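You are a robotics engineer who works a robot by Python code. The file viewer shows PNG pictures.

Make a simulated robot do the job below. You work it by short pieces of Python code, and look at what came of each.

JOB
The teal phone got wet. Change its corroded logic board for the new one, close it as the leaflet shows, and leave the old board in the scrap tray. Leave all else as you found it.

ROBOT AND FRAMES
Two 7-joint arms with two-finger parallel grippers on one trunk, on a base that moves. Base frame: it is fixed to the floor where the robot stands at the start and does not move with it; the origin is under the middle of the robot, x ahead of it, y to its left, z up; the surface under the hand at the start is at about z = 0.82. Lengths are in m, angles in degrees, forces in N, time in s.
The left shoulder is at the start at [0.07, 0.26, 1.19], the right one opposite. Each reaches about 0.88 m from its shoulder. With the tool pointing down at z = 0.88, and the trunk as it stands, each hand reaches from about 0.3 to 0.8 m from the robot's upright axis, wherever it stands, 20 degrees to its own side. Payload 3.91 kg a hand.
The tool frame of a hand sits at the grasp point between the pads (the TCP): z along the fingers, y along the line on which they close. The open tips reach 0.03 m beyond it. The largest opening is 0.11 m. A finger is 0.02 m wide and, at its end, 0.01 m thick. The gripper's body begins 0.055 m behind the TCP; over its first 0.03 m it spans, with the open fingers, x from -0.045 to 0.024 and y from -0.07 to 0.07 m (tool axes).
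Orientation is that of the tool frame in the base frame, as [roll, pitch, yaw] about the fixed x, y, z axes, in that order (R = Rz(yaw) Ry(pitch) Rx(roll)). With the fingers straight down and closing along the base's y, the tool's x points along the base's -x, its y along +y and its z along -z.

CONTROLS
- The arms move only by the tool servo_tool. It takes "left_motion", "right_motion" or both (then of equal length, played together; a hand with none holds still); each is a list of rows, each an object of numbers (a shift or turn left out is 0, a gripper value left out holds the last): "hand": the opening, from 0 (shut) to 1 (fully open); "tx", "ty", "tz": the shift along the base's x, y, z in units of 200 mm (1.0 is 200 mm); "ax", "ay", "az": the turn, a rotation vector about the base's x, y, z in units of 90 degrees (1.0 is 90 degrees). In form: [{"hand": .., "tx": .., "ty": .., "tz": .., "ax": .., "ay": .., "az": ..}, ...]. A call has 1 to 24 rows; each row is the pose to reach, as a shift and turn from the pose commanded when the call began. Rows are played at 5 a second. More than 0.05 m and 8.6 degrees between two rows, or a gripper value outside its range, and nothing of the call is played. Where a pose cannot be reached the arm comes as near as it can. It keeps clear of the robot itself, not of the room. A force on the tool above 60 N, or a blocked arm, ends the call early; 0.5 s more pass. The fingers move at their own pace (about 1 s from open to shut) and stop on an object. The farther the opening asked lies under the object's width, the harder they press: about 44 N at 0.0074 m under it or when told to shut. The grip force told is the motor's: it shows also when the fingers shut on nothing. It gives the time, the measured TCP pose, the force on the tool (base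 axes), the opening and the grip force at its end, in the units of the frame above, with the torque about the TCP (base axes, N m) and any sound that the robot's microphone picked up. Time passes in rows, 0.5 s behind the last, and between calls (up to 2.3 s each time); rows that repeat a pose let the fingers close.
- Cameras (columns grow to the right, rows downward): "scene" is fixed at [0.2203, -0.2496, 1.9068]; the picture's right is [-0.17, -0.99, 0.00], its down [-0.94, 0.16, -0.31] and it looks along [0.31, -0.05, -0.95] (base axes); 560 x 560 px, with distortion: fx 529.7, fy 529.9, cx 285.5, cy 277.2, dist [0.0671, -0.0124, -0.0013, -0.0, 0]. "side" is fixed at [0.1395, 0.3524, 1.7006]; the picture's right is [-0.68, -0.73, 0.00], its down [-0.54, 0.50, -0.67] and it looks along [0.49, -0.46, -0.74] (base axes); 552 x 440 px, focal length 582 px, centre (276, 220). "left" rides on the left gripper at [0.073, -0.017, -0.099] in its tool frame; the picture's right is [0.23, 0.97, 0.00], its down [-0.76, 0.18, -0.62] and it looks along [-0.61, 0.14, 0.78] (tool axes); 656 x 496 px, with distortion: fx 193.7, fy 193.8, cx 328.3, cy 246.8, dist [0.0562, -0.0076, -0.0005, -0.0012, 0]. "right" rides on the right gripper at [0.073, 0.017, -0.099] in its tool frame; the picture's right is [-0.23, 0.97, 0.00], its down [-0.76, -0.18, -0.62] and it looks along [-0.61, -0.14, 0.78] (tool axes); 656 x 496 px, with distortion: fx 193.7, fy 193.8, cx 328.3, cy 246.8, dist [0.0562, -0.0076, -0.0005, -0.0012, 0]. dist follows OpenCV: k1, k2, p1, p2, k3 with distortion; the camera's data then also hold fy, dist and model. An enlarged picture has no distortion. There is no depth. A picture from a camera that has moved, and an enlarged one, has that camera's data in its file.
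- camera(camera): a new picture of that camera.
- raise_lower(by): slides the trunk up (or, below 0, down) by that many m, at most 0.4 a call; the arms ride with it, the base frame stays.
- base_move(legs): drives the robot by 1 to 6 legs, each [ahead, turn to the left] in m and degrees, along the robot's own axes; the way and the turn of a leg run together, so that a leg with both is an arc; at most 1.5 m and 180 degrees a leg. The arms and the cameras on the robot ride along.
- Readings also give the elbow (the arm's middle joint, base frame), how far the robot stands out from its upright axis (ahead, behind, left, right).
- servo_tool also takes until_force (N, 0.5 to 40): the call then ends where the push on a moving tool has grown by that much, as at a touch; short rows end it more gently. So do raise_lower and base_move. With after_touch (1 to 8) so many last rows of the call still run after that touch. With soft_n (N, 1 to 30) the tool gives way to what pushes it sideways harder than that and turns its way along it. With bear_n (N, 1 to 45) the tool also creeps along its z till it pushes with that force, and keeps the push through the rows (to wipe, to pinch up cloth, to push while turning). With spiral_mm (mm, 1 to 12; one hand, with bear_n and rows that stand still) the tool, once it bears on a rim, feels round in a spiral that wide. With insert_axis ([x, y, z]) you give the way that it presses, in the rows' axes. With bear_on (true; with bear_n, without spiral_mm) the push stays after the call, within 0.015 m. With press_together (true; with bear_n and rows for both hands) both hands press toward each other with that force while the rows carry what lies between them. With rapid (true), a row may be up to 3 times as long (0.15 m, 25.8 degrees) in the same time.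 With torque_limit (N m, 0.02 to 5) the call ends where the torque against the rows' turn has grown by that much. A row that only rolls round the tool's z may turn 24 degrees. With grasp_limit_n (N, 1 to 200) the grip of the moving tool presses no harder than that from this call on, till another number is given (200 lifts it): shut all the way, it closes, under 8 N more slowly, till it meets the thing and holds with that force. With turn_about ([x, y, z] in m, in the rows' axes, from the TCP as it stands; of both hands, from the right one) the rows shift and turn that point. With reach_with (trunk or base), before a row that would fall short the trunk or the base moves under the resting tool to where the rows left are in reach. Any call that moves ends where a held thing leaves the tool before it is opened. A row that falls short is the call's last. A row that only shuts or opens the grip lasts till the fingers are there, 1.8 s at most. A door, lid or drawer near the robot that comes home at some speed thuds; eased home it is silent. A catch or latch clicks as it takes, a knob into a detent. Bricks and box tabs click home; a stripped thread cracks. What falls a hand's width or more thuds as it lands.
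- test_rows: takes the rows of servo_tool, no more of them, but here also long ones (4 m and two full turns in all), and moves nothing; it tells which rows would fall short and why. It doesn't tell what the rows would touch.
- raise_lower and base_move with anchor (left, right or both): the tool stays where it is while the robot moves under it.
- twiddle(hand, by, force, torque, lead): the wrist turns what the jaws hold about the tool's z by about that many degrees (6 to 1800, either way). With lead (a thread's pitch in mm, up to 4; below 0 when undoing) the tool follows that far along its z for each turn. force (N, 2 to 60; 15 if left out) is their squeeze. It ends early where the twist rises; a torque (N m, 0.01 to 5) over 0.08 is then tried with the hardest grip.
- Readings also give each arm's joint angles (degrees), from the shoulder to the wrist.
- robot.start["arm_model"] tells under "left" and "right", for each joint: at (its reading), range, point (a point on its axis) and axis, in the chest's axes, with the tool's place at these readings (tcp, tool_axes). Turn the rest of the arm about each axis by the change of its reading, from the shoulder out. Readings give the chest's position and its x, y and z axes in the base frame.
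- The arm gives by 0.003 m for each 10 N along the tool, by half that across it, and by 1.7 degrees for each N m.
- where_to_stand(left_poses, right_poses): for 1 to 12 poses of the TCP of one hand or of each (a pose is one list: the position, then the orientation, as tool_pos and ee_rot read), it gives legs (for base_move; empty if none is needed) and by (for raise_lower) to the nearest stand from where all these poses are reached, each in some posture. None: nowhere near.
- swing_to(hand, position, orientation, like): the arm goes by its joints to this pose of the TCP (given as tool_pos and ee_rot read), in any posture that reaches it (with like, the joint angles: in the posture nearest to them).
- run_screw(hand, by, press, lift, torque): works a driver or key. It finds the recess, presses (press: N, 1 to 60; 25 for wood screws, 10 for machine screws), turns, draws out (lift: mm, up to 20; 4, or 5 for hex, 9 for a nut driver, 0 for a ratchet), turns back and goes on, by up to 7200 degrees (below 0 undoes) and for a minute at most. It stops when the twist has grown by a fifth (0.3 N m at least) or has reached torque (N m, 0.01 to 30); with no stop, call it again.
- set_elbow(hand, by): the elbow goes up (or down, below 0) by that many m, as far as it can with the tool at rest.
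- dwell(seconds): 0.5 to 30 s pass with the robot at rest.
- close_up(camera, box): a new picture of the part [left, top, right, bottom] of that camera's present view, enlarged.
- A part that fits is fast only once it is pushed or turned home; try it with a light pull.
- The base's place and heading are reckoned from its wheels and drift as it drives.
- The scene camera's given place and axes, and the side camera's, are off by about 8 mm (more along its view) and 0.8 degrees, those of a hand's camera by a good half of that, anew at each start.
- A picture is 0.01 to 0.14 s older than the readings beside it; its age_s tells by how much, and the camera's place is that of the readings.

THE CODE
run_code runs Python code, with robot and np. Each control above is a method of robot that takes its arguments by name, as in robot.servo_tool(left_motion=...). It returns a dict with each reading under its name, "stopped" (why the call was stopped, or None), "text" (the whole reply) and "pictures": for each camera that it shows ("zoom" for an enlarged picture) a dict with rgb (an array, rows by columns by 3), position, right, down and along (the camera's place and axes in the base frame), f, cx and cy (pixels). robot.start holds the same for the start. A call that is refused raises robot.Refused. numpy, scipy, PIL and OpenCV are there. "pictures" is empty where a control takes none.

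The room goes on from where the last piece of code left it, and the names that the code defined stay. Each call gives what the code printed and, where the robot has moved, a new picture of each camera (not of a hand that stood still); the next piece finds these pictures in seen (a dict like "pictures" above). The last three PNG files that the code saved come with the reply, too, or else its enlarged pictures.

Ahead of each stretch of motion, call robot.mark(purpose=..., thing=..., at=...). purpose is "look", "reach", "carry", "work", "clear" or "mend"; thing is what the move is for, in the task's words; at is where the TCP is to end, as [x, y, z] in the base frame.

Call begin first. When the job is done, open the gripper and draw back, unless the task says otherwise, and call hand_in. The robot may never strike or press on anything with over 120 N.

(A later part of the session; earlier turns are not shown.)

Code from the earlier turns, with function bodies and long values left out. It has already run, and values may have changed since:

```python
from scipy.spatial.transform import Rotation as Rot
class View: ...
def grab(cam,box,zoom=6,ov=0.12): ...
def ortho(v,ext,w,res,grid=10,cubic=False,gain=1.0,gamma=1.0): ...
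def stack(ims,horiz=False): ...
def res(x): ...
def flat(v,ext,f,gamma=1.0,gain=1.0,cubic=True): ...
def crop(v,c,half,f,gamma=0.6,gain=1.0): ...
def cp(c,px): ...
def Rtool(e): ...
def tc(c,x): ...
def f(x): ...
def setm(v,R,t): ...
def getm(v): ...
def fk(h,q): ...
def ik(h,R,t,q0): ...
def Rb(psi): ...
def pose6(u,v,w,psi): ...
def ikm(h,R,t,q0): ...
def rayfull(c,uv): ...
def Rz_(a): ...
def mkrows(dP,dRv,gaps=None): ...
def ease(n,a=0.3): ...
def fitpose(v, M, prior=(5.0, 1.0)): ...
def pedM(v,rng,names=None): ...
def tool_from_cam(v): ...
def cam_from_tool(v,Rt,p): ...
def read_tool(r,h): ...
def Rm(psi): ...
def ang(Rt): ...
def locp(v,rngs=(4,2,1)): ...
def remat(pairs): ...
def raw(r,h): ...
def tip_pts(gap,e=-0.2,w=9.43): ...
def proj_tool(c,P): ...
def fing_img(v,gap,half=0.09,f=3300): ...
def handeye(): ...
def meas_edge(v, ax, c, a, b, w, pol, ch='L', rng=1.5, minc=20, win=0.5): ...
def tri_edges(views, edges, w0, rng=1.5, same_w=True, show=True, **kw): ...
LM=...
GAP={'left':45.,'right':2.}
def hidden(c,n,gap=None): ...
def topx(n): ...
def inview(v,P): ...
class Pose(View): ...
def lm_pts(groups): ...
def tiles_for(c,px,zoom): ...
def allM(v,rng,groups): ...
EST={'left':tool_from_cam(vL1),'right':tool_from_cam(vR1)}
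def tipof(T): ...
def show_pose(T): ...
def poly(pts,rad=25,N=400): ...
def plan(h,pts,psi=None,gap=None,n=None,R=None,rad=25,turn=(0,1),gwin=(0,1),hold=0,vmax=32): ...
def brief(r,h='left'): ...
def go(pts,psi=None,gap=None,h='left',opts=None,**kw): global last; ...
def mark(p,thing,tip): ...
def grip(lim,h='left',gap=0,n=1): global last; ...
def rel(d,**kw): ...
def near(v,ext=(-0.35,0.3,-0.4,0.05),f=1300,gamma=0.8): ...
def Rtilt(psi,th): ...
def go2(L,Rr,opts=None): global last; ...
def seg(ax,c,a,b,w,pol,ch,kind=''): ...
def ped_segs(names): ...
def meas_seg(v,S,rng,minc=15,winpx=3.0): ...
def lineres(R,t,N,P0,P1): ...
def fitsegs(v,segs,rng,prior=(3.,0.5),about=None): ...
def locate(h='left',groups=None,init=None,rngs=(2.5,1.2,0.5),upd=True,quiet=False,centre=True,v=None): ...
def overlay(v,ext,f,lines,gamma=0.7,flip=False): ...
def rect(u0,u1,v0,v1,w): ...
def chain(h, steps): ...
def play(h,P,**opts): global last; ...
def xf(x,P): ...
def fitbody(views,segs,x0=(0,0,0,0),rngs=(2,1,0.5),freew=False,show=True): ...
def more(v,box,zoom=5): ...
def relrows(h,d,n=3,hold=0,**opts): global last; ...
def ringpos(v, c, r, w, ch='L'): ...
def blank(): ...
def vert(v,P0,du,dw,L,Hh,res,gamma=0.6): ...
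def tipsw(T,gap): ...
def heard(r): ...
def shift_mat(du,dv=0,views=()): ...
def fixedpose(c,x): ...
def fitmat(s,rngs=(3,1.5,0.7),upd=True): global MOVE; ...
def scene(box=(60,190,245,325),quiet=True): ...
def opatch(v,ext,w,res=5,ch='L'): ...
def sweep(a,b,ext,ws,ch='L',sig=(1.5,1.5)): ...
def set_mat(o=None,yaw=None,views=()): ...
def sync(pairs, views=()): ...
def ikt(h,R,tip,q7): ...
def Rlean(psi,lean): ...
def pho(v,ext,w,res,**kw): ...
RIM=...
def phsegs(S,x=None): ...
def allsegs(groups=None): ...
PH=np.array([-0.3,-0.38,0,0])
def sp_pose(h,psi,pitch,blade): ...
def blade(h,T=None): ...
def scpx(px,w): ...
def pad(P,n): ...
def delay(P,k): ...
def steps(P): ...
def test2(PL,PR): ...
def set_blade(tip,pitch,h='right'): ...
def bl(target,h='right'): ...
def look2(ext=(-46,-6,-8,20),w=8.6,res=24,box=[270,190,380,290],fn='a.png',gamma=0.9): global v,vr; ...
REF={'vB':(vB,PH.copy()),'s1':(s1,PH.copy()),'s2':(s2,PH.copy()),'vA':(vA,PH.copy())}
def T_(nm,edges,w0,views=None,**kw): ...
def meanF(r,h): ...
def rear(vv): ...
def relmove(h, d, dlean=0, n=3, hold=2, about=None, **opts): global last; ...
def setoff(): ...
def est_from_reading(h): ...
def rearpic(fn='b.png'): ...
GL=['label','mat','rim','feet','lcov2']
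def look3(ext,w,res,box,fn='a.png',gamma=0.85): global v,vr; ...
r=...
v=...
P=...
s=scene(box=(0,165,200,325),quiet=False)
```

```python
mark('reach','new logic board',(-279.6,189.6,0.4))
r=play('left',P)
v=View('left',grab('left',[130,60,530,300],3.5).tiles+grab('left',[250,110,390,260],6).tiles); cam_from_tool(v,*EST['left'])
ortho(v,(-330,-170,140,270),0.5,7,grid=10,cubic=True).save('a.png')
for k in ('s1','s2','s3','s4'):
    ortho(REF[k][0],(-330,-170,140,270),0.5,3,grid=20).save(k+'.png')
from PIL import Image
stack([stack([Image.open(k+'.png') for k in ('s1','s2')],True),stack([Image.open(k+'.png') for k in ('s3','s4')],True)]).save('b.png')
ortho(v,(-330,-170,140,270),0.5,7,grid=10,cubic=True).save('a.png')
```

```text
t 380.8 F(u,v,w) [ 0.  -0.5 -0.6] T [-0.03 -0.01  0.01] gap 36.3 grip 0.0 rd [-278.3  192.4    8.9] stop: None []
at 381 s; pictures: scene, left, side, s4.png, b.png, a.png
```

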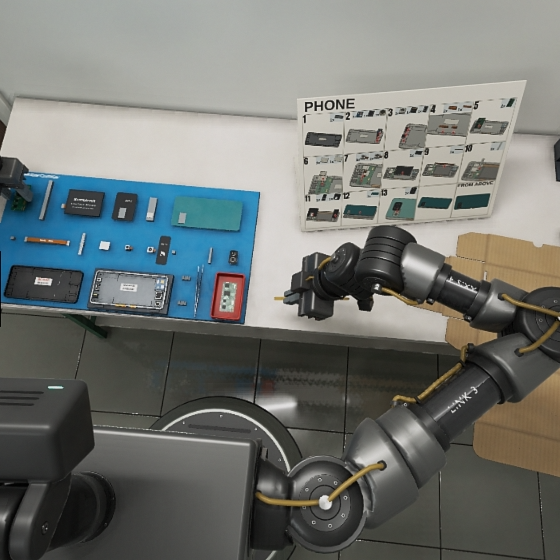

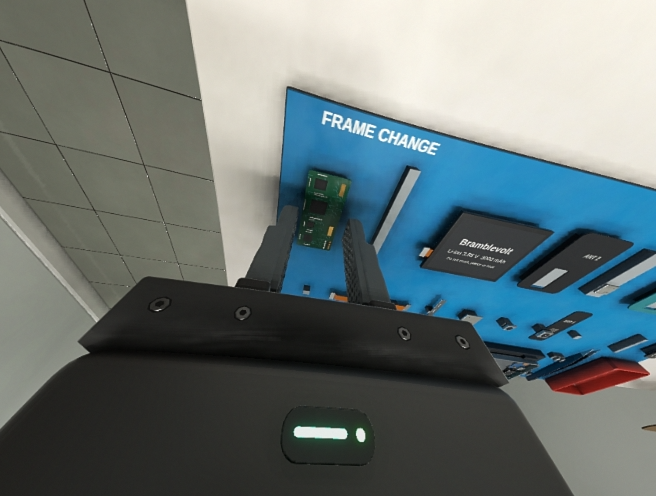

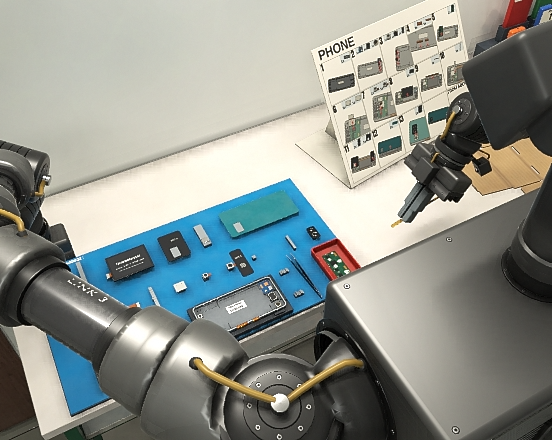

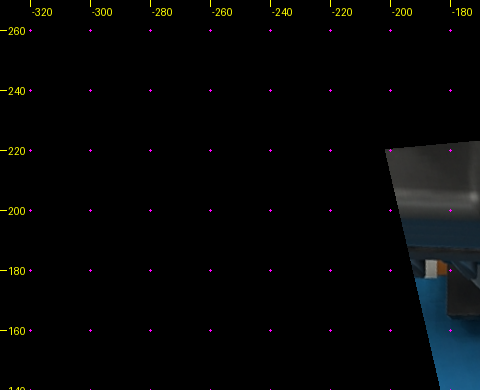

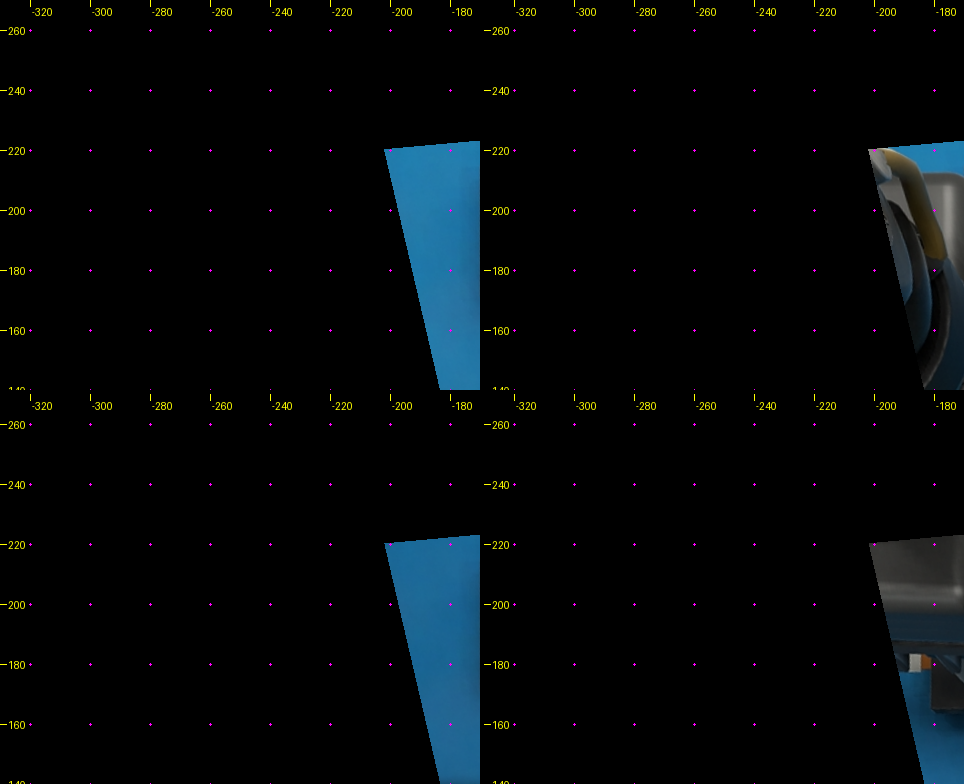

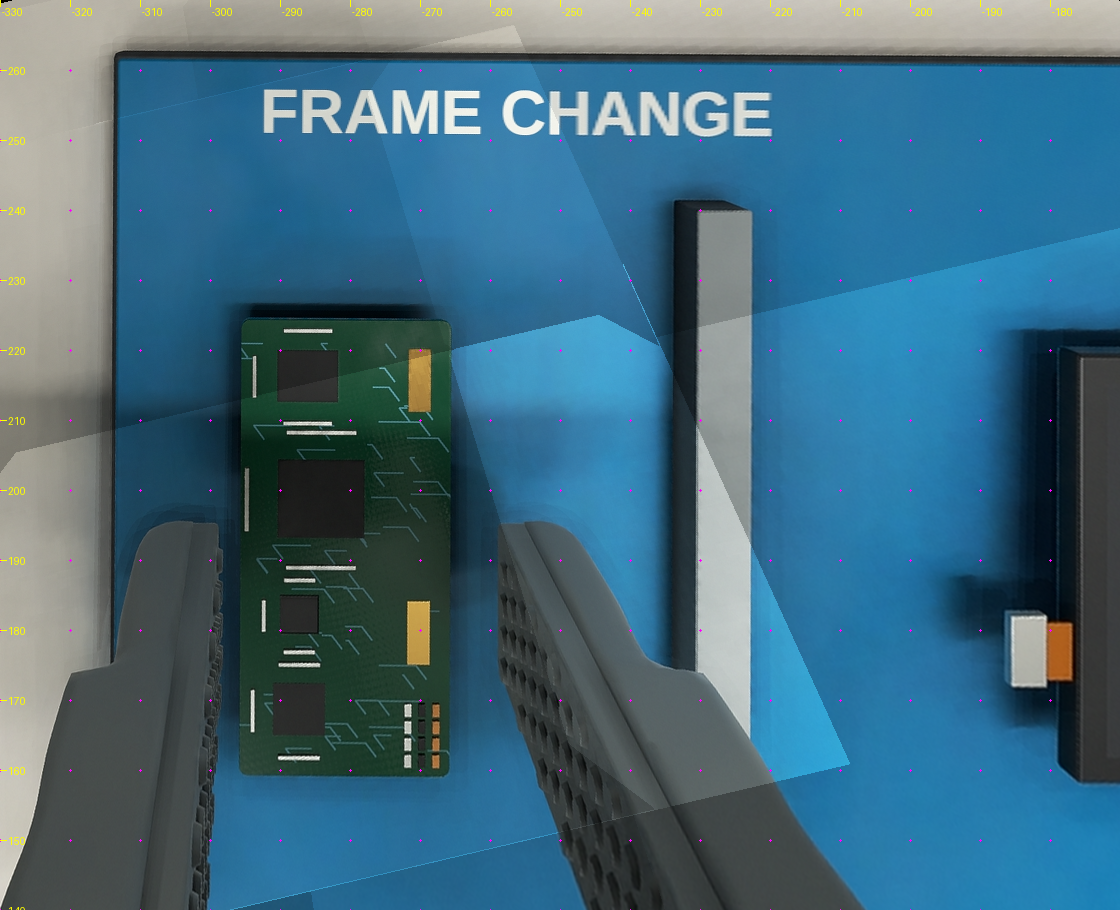

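```python
vE,PHE=REF['vE']
E0=[(0,-38.2,21,27,1,'R'),(0,-35.0,21,27,-1,'R'),(1,19.4,-37.6,-35.6,1,'R'),(1,28.4,-37.2,-35.6,-1,'R'),
    (0,-38.2,-15.5,-10,1,'R'),(0,-35.0,-15.5,-10,-1,'R'),(1,-16.5,-37.6,-35.6,1,'R'),(1,-7.5,-37.6,-35.6,-1,'R'),
    (0,-44.5,3,11,1,'G'),(0,-56.7,4,11,-1,'G'),(1,12.5,-55,-46,1,'G'),
    (0,-56.8,22,27,-1,'G'),(0,-48.2,22,27,1,'G'),(1,28.1,-55.5,-49.5,1,'G'),
    (0,-57.2,-25.5,-20.5,-1,'G'),(0,-49.9,-25.5,-20.5,1,'G'),(1,-19.3,-56,-51,1,'G'),(1,-26.6,-56,-51,-1,'G'),
    (1,32.5,-48,-42,-1,'GR'),(1,-32.45,-48,-40,1,'GR'),(0,-32.1,-14,-10,-1,'GR'),(0,-32.1,11,16,-1,'GR')]
BM=[]
for e in E0:
    m=meas_edge(vE,e[0],e[1],e[2],e[3],6.4,e[4],e[5],rng=0.8,minc=8)
    print(e,None if m is None else round(float(m[1]),2))
    if m: BM.append((e[0],e[1]+m[1],e[2],e[3],6.4,e[4],e[5]))
s=scene(box=(0,165,200,325),quiet=False)
ortho(s,(-320,-200,130,265),0.5,7,grid=10,cubic=True).save('a.png')
```

```text
(0, -38.2, 21, 27, 1, 'R') 0.04
(0, -35.0, 21, 27, -1, 'R') 0.07
(1, 19.4, -37.6, -35.6, 1, 'R') -0.01
(1, 28.4, -37.2, -35.6, -1, 'R') -0.01
(0, -38.2, -15.5, -10, 1, 'R') -0.03
(0, -35.0, -15.5, -10, -1, 'R') -0.01
(1, -16.5, -37.6, -35.6, 1, 'R') -0.02
(1, -7.5, -37.6, -35.6, -1, 'R') -0.05
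(0, -44.5, 3, 11, 1, 'G') 0.13
(0, -56.7, 4, 11, -1, 'G') -0.04
(1, 12.5, -55, -46, 1, 'G') -0.01
(0, -56.8, 22, 27, -1, 'G') -0.06
(0, -48.2, 22, 27, 1, 'G') 0.01
(1, 28.1, -55.5, -49.5, 1, 'G') 0.01
(0, -57.2, -25.5, -20.5, -1, 'G') -0.11
(0, -49.9, -25.5, -20.5, 1, 'G') 0.03
(1, -19.3, -56, -51, 1, 'G') -0.01
(1, -26.6, -56, -51, -1, 'G') -0.13
(1, 32.5, -48, -42, -1, 'GR') -0.1
(1, -32.45, -48, -40, 1, 'GR') -0.29
(0, -32.1, -14, -10, -1, 'GR') -0.09
(0, -32.1, 11, 16, -1, 'GR') -0.04
(array([6.1196, 0.315 , 0.3928]), 21, np.float64(0.05798811733130618))
at 381 s; pictures: a.png
```

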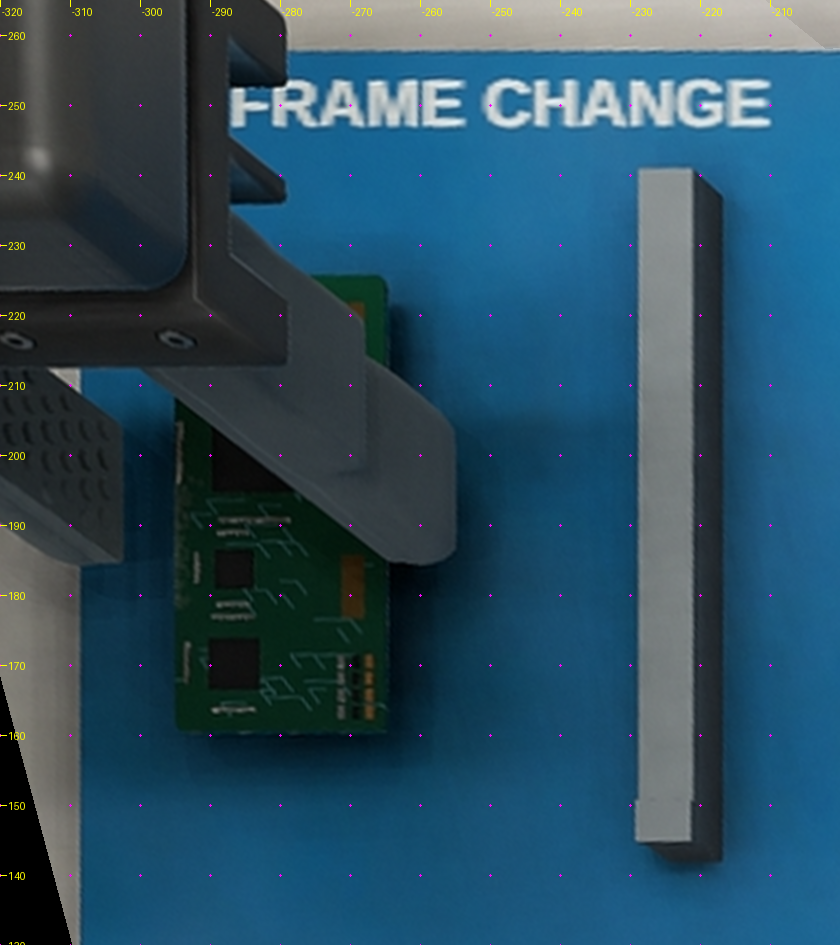

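```python
BC=np.array([-47.12,-0.03])
def shift_edges(E,du,dv,w): return [(e[0],e[1]+(du,dv)[e[0]],e[2]+(dv,du)[e[0]],e[3]+(dv,du)[e[0]],w,e[5],e[6]) for e in E]
BM0=shift_edges(BM[:18],-BC[0],-BC[1],0)
LM['nboard']=shift_edges(BM0,-280,193,1.0)
LM['fstand']=[(0,-228.92,a,a+20,0,1,'R') for a in (160,188,216)]+[(0,-221.08,a,a+20,0,-1,'R') for a in (160,188,216)]+[(1,241.08,-227.5,-222.5,0,-1,'R')]
T0=P[1]; T0=(T0[0],T0[1]+[0.8,1.0,0])
v=locate('left',['nboard','fstand','lcov2'],init=T0,rngs=(1.6,0.8,0.5))
x=fitbody([v],[seg(*e) for e in BM0],(-280,193,0,1.0),rngs=(0.8,0.5))
ortho(v,(-310,-250,150,235),1,10,grid=5,cubic=True).save('a.png')
```

```text
left seen: tip [-278.96  190.84    8.46] tilt(u,v) [ 0.01 -0.76] psi -179.77 | off est [-0.16  0.24  0.46] | n 23 med 0.037 bad 0 sd 0.10 | rd [-278.3  192.4    8.9]
body [-279.99  192.99   -0.03    1.  ] sd [0.03 0.04 0.07 0.  ] n 17 res [(0, 6, 0.21)]
at 381 s; pictures: a.png
```

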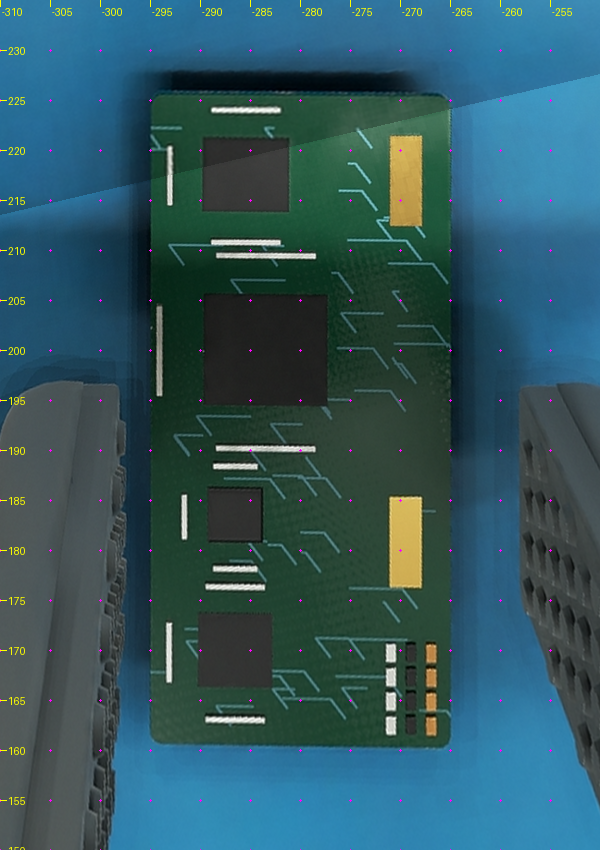

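```python
r=go([(-280,191.3,5),(-280,191.3,0.3)],psi=-180,n=5,rad=2,hold=1)
GN=['nboard','fstand','lcov2']
v=locate('left',GN,rngs=(1.6,0.8,0.5))
ortho(v,(-310,-250,170,215),1,14,grid=5,cubic=True).save('a.png')
```

```text
t 382.1 F(u,v,w) [-0.  -0.3 -0.3] T [-0.04  0.01  0.02] gap 36.3 grip 0.1 rd [-278.7  188.8    1.2] stop: None []
left seen: tip [-279.59  190.46    0.58] tilt(u,v) [0.13 0.33] psi 179.70 | off est [ 0.41 -0.84  0.28] | n 21 med 0.035 bad 0 sd 0.11 | rd [-278.7  188.8    1.2]
at 382 s; pictures: scene, left, side, a.png
```

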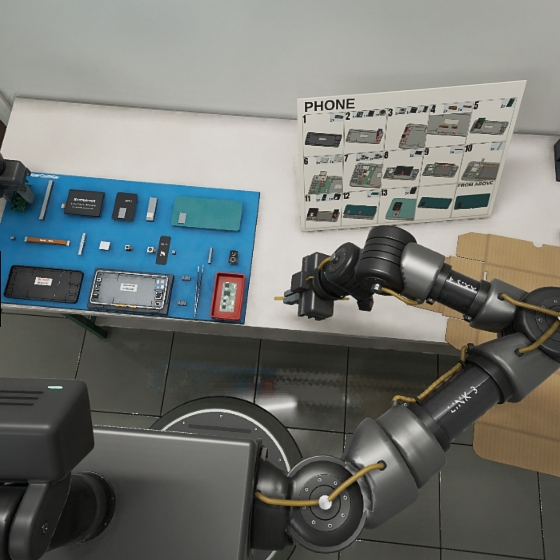

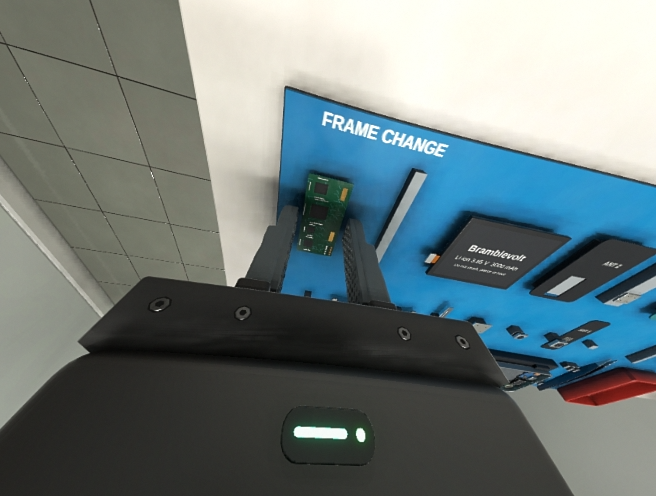

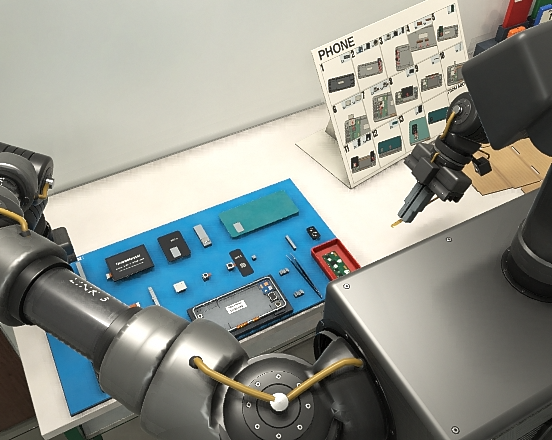

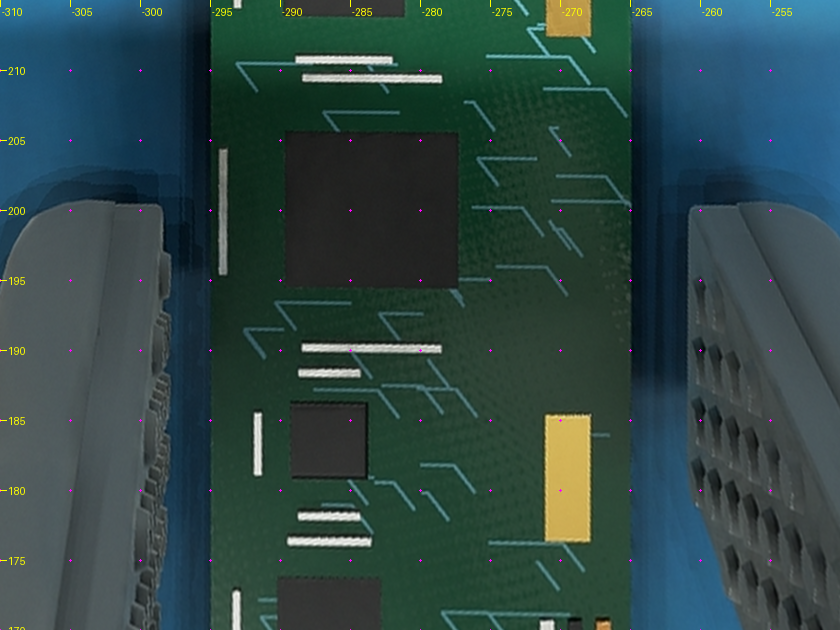

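```python
r=grip(12)
v=locate('left',['fstand','lcov2','nboard'],rngs=(0.8,0.5),upd=False)
HB={}
if 28.5<GAP['left']<31:
    mark('carry','new logic board, into the phone',(-47.1,-2.6,8.5))
    r=go([tipof(EST['left'])+[0,0,9]],n=4)
    v=View('left',grab('left',[250,130,390,270],6).tiles); cam_from_tool(v,*EST['left'])
    t=tipof(EST['left'])
    x=fitbody([v],[seg(*e) for e in BM0],(t[0],t[1]+2.5,-0.3,t[2]+0.42),rngs=(1.0,0.5),freew=True); print(x-np.r_[t[0],t[1],ang(EST['left'][0])[2]-180,t[2]])
    ortho(v,(-310,-250,150,235),x[3],10,grid=5,cubic=True).save('a.png')
```

```text
t 383.1 F(u,v,w) [-0.2 -0.3  1. ] T [ 0.01 -0.02 -0.04] gap 29.6 grip 9.4 rd [-279.4  189.2    1.1] stop: None []
left seen: tip [-279.95  190.59    0.38] tilt(u,v) [0.1 0.6] psi 179.88 | off est [-0.36  0.13 -0.2 ] | n 21 med 0.039 bad 0 sd 0.13 | rd [-279.4  189.2    1.1]
t 384.2 F(u,v,w) [ 0.2 -0.6  0.4] T [ 0.   -0.01  0.02] gap 29.6 grip 9.4 rd [-279.   189.1    9.6] stop: None []
body [-279.65  192.91   -0.26   10.38] sd [0.03 0.12 0.06 0.21] n 14 res [(0, 17, -0.15)]
[-0.0636  2.4559  0.036   0.8059]
at 384 s; pictures: scene, left, side, a.png
```

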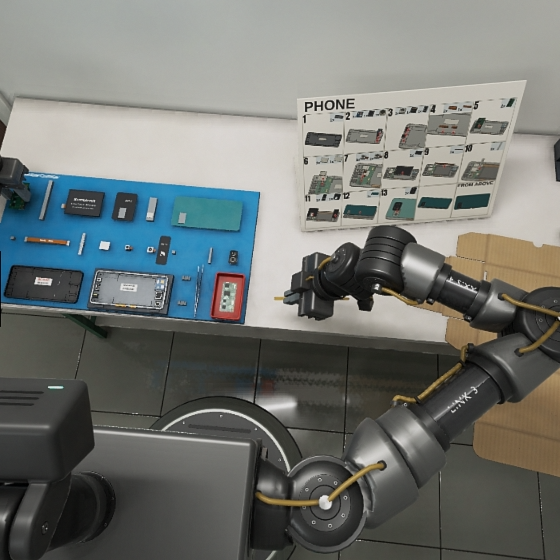

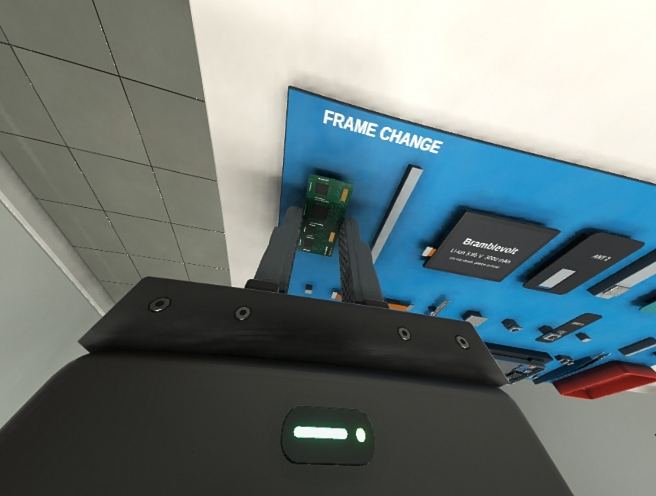

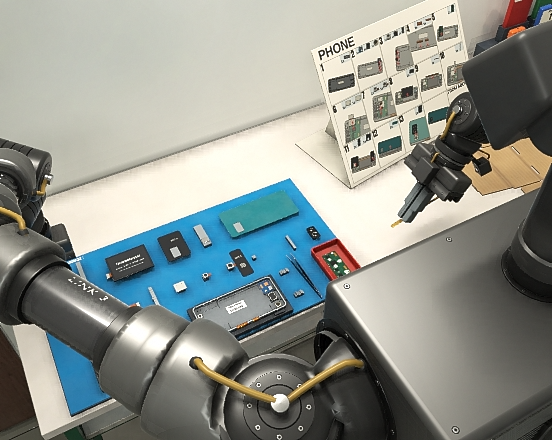

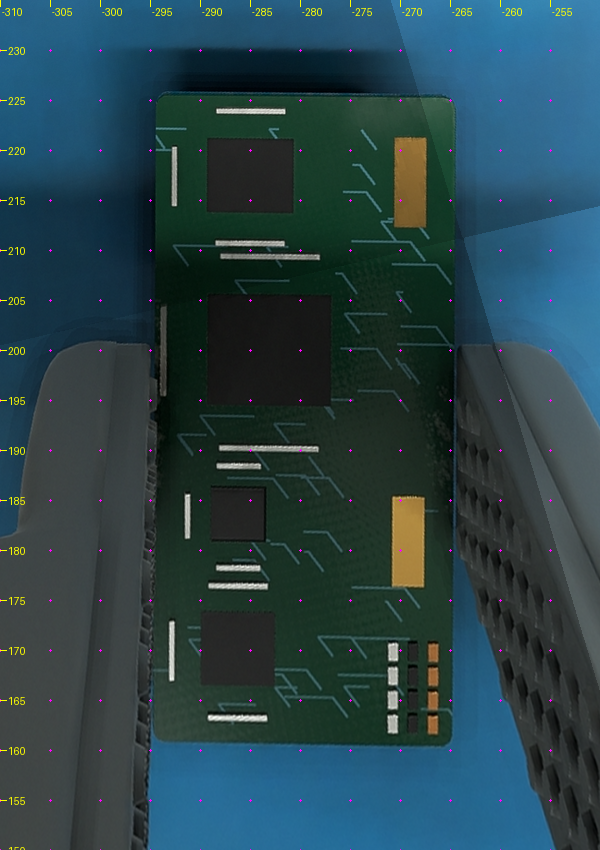

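```python
P=plan('left',[(-279.6,190.5,26),(-47.05,-2.45,28),(-47.05,-2.45,14.5)],psi=-180,n=17,rad=14,hold=1)
r=play('left',P)
def lookL(groups=None,box=[250,130,390,270],zoom=6,rngs=(2.5,1.2,0.5)):
    global v
    v=locate('left',groups or GL,rngs=rngs); v=more(v,box,zoom); return v
lookL()
v0=locate('left',['label','mat','feet','lcov2'],upd=False,v=v); x=fitbody([v],RIM,PH); locate('left',GL,v=v)
t=tipof(EST['left']); xb=fitbody([v],[seg(*e) for e in BM0],(t[0],t[1]+2.45,ang(EST['left'][0])[2]%360-180,t[2]+0.65),rngs=(0.8,0.5),freew=True)
ortho(v,(-80,-15,-42,42),xb[3],12,grid=5,cubic=True,gamma=0.8).save('a.png')
```

```text
t 387.9 F(u,v,w) [-1.1 -0.4 -0.6] T [ 0.02  0.01 -0.02] gap 29.6 grip 9.4 rd [-47.   -2.3  15.1] stop: None []
left seen: tip [-47.73  -2.87  14.54] tilt(u,v) [0.02 0.89] psi 179.64 | off est [-0.68 -0.42  0.04] | n 42 med 0.083 bad 7 sd 0.03 | rd [-47.   -2.3  15.1]
left seen: tip [-47.56  -2.54  14.45] tilt(u,v) [0.04 0.99] psi 179.71 | off est [ 0.17  0.33 -0.09] | n 19 med 0.038 bad 1 sd 0.06 | rd [-47.   -2.3  15.1]
body [-0.77  0.5  -0.05 -0.  ] sd [0.05 0.04 0.05 0.  ] n 23 res [(0, 0, 0.25), (0, 1, 0.25), (0, 2, 0.22), (0, 23, -0.18), (0, 28, 0.26)]
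left seen: tip [-47.73  -2.87  14.54] tilt(u,v) [0.01 0.88] psi 179.64 | off est [-0.01  0.    0.  ] | n 42 med 0.070 bad 7 sd 0.03 | rd [-47.   -2.3  15.1]
body [-47.79  -0.37  -0.3   15.29] sd [0.02 0.09 0.06 0.16] n 17 res []
at 388 s; pictures: scene, left, side, a.png
```

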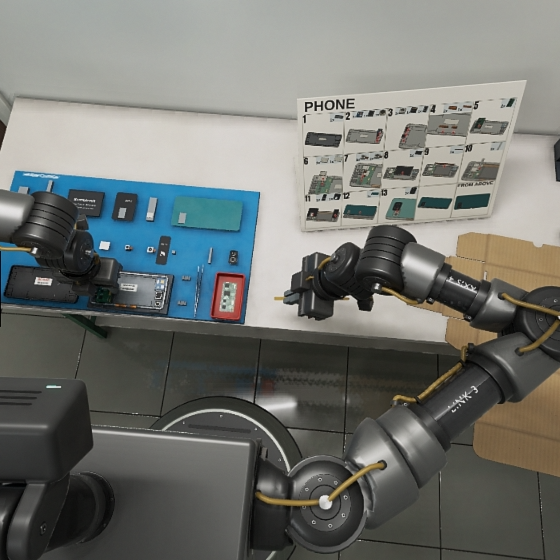

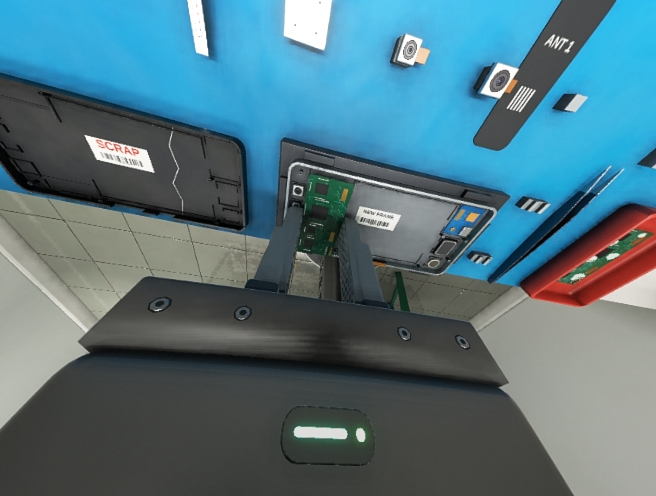

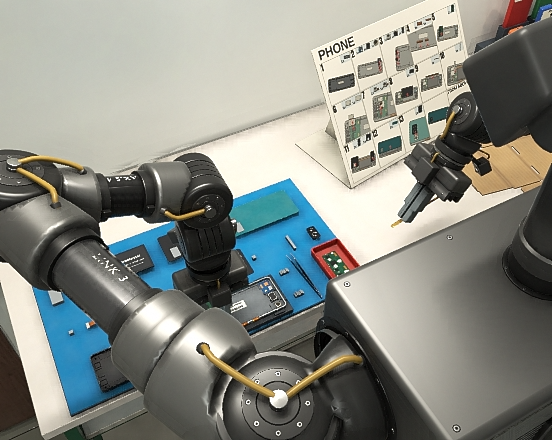

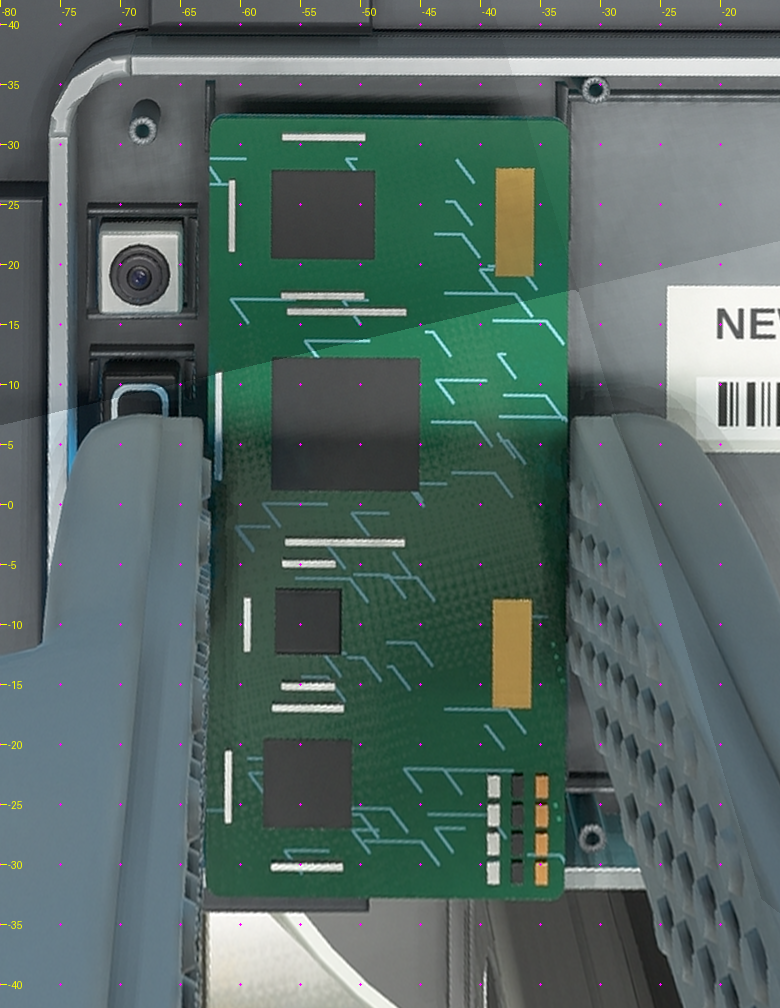

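```python
v=more(v,[270,150,420,260],6); v=more(v,[400,180,520,280],6)
def pair(ext,w,res=26): return stack([ortho(q,ext,w,res,grid=2,cubic=True,gamma=0.8) for q in (vE,v)],True)
stack([pair((-76,-58,9,34),8.25,22),pair((-34,-16,9,36),9.9,22)],True).save('a.png')
pair((-28,4,-6,18),4.55,22).save('b.png')
```

```text
at 388 s; pictures: a.png, b.png
```

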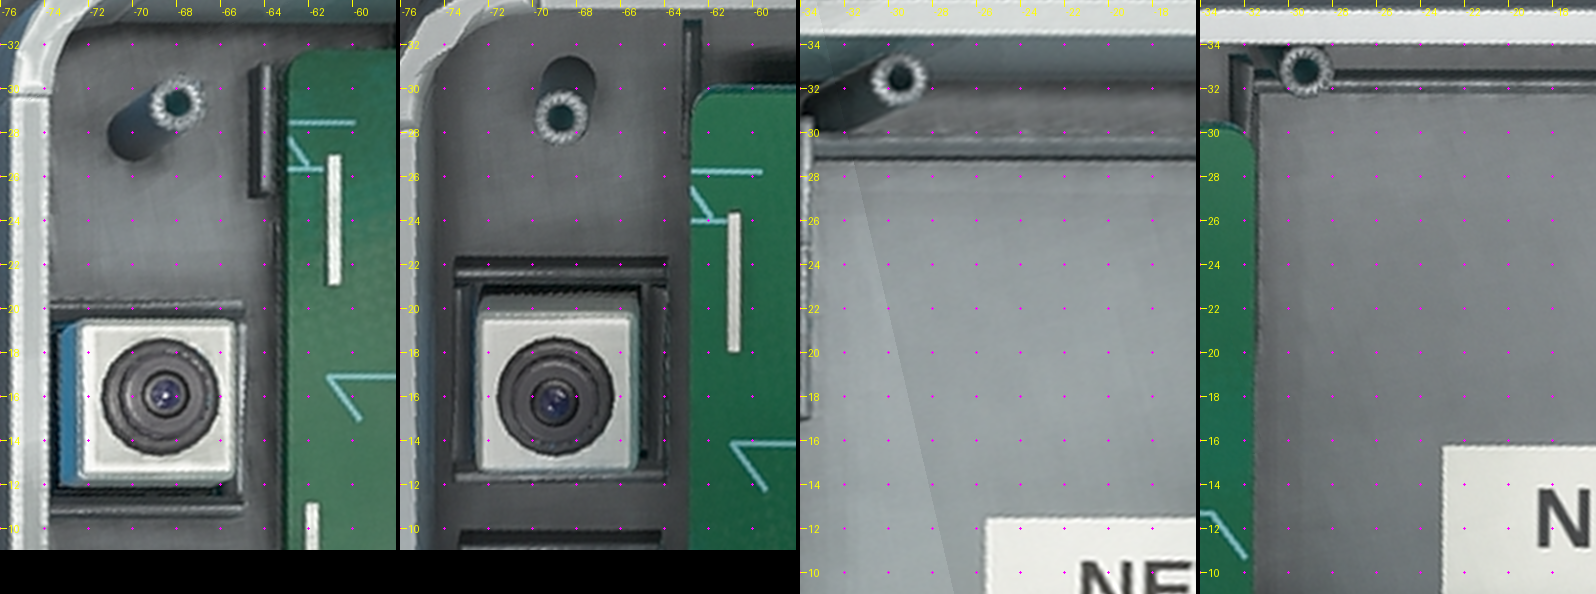

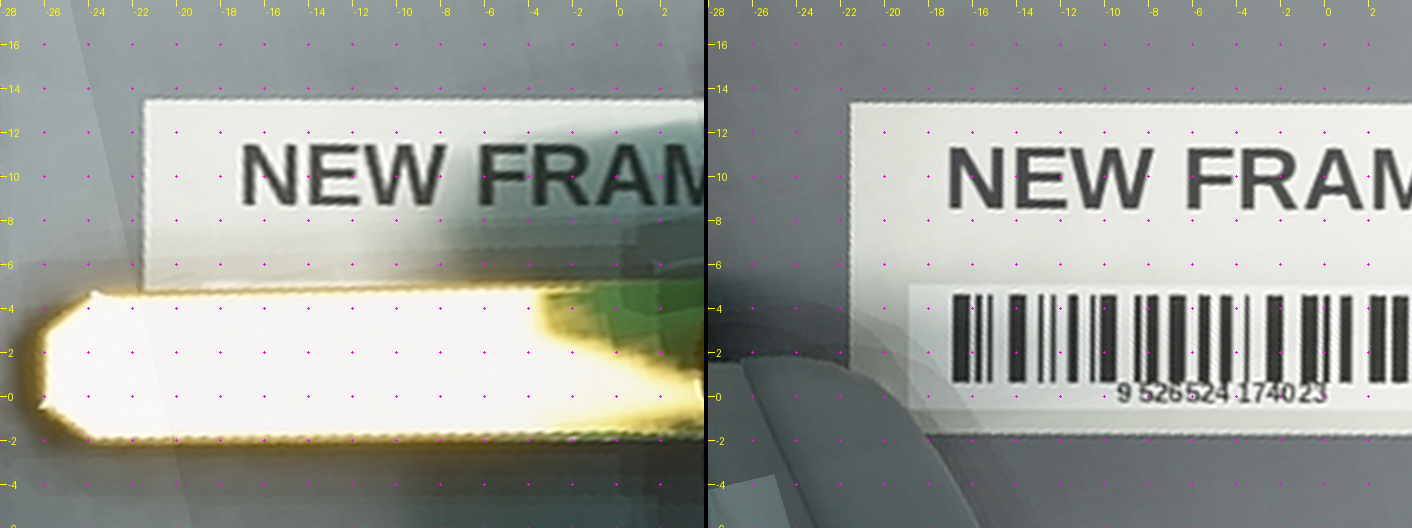

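```python
def Radj(dyaw=0,ftilt=0.5,h='left'):
    R0=EST[h][0]; z=R0[:,2]; ax=np.cross(z,[0,0,-1.]); return Rot.from_rotvec([0,0,np.radians(dyaw)]).as_matrix()@Rot.from_rotvec(ax*ftilt).as_matrix()@R0
def heldfit(E,off,dw,rngs=(0.8,0.5),psi0=180):
    t=tipof(EST['left']); y=(ang(EST['left'][0])[2]-psi0+180)%360-180
    return fitbody([v],[seg(*e) for e in E],(t[0]+off[0],t[1]+off[1],y,t[2]+dw),rngs=rngs)
tgt=np.array([-47.15,-2.57,8.8])
r=go([tgt+[0,0,3],tgt],R=Radj(0.3,0.5),n=5,rad=1.5,hold=2); print(meanF(r,'left'))
lookL(); xb=heldfit(BM0,(-0.06,2.5),0.72)
ortho(v,(-80,-15,-42,42),xb[3],12,grid=5,cubic=True,gamma=0.8).save('a.png')
```

```text
t 389.4 F(u,v,w) [-0.4 -0.8  0. ] T [-0.   -0.03  0.  ] gap 29.6 grip 9.3 rd [-47.5  -2.2   9.3] stop: None []
[0.11 0.06 0.14]
left seen: tip [-47.54  -2.29   8.4 ] tilt(u,v) [0.32 0.29] psi -179.79 | off est [-0.39  0.28 -0.4 ] | n 40 med 0.082 bad 5 sd 0.04 | rd [-47.5  -2.2   9.3]
body [-47.62   0.16   0.21   9.12] sd [0.02 0.04 0.06 0.  ] n 18 res [(0, 16, -0.17), (0, 17, -0.16)]
at 389 s; pictures: scene, left, side, a.png
```

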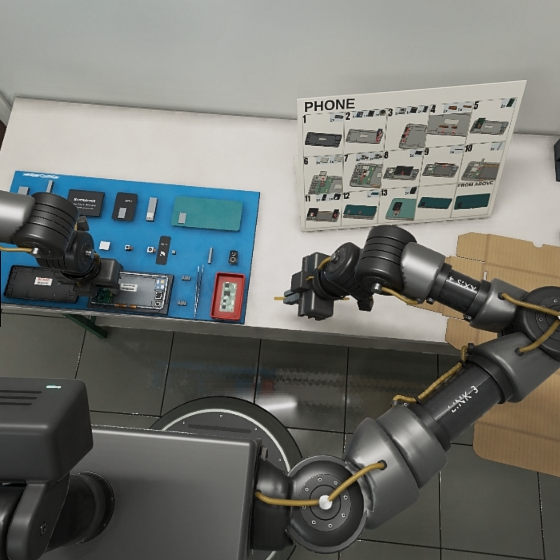

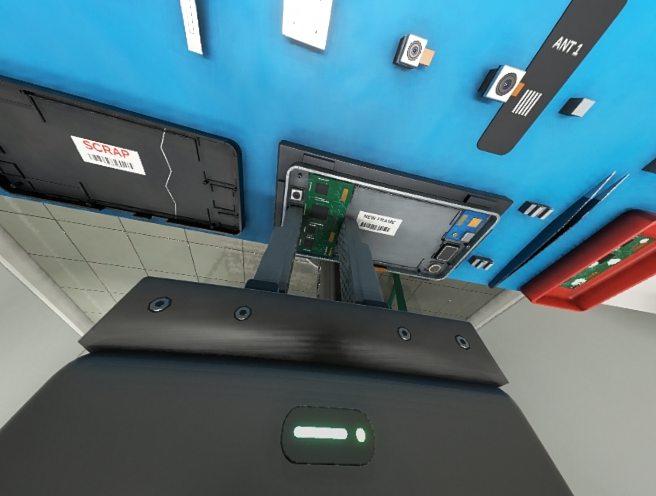

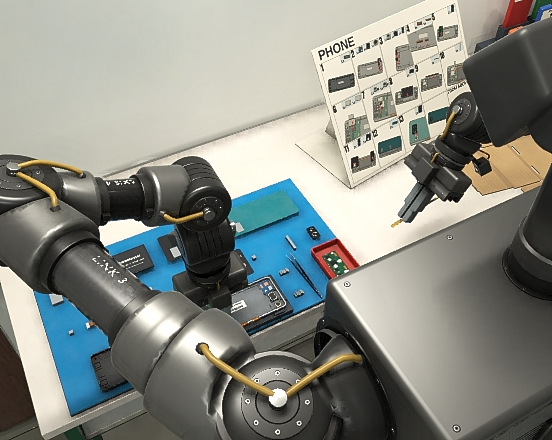

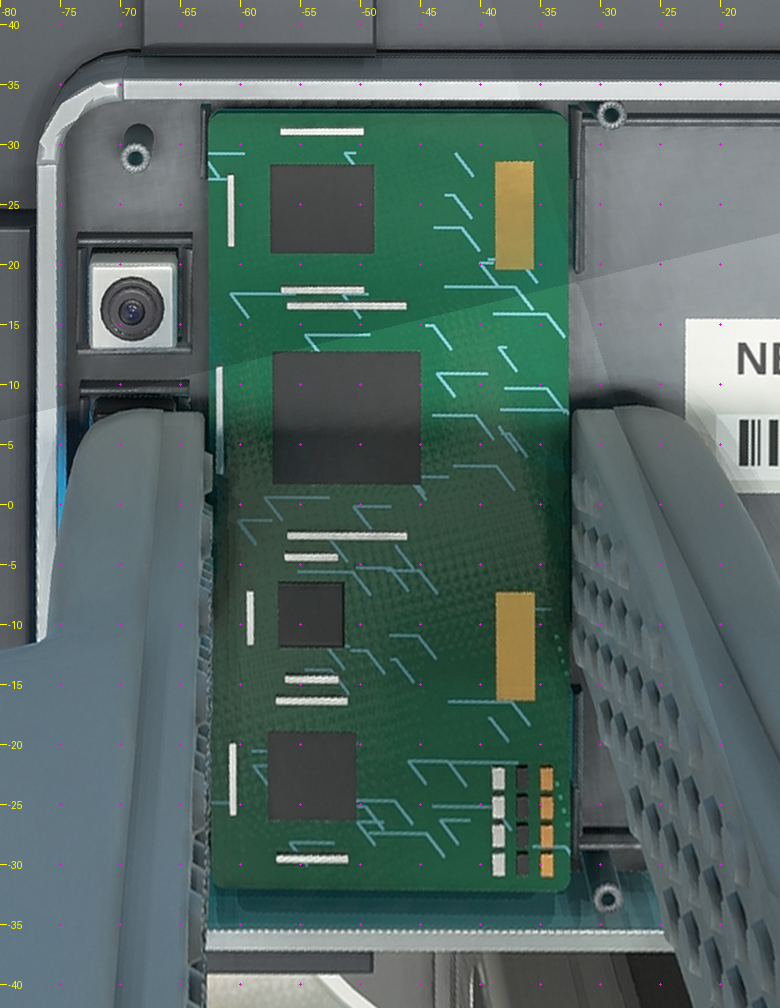

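```python
r=go([tipof(EST['left'])+[0.45,-0.25,0.1]],R=Radj(-0.15,0),n=2,hold=1); print(meanF(r,'left'))
lookL(); xb=heldfit(BM0,(-0.06,2.5),0.72)
ortho(v,(-80,-15,-42,42),xb[3],12,grid=5,cubic=True,gamma=0.8).save('a.png')
```

```text
t 390.2 F(u,v,w) [ 0.2 -0.3 -0.6] T [-0.01  0.01  0.03] gap 29.6 grip 9.5 rd [-45.6  -1.7   7. ] stop: None []
None
left seen: tip [-46.33  -2.1    8.23] tilt(u,v) [0.09 0.36] psi -179.85 | off est [ 0.76  0.43 -0.27] | n 41 med 0.075 bad 5 sd 0.04 | rd [-45.6  -1.7   7. ]
body [-46.41   0.34   0.19   8.95] sd [0.02 0.04 0.06 0.  ] n 17 res []
at 390 s; pictures: scene, side, a.png
```

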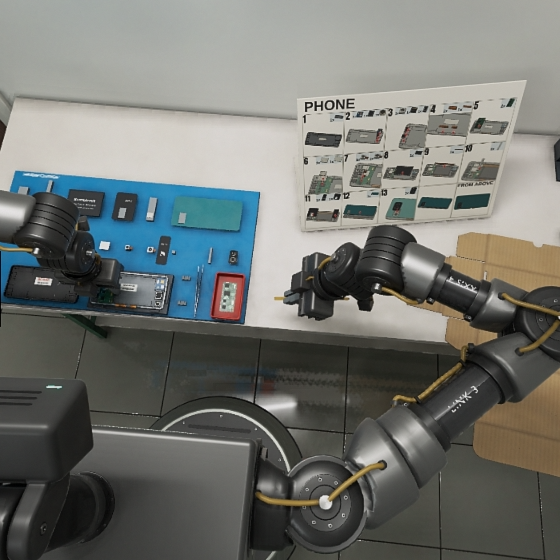

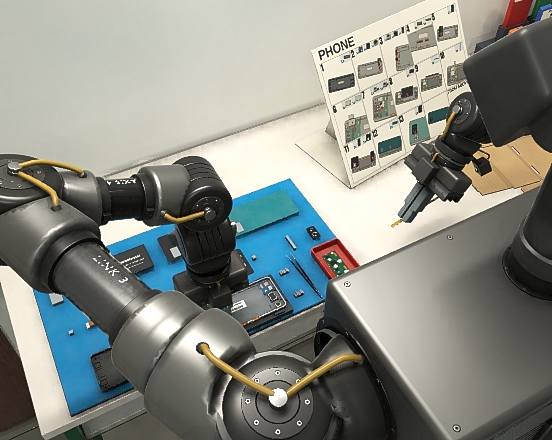

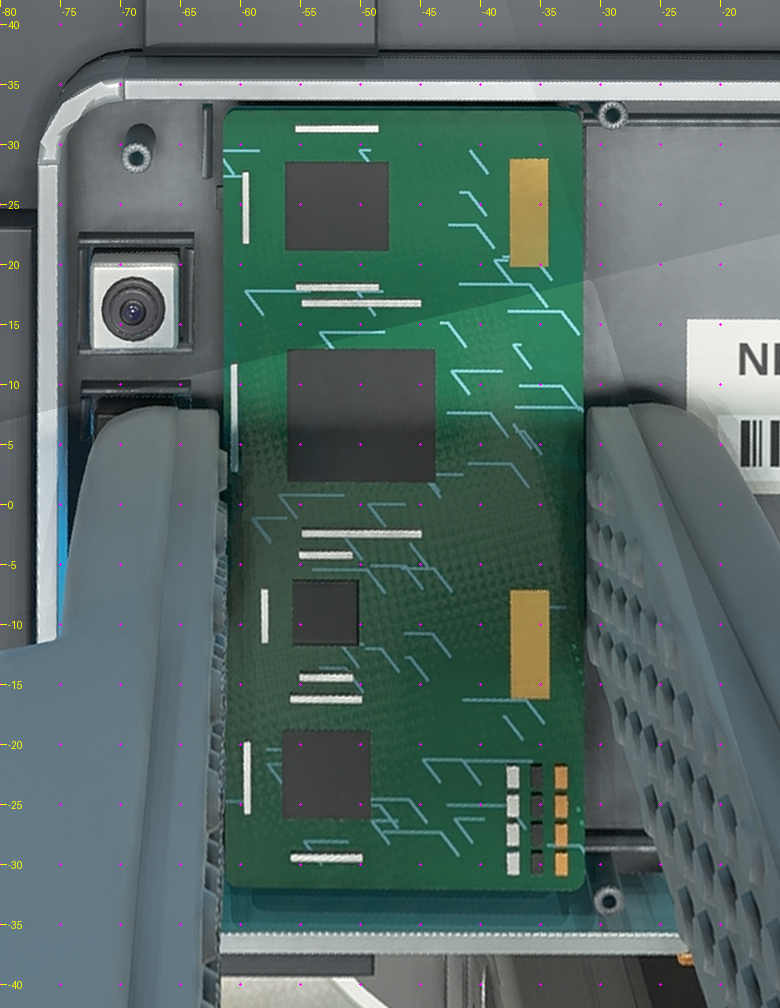

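```python
r=go([tipof(EST['left'])+[-0.55,-0.2,0.25]],n=3,hold=1); print(meanF(r,'left'))
lookL(); xb=heldfit(BM0,(-0.06,2.5),0.72)
ortho(v,(-80,-15,-42,42),xb[3],12,grid=5,cubic=True,gamma=0.8).save('a.png')
```

```text
t 391.1 F(u,v,w) [-0.1  0.3  0.7] T [ 0.04  0.   -0.01] gap 29.6 grip 9.4 rd [-44.9  -2.7   9.3] stop: None []
None
left seen: tip [-47.01  -3.08   9.34] tilt(u,v) [0.06 0.36] psi -179.85 | off est [-0.13 -0.78  0.86] | n 41 med 0.077 bad 7 sd 0.04 | rd [-44.9  -2.7   9.3]
body [-47.09  -0.63   0.19  10.06] sd [0.02 0.04 0.06 0.  ] n 17 res []
at 391 s; pictures: scene, side, a.png
```

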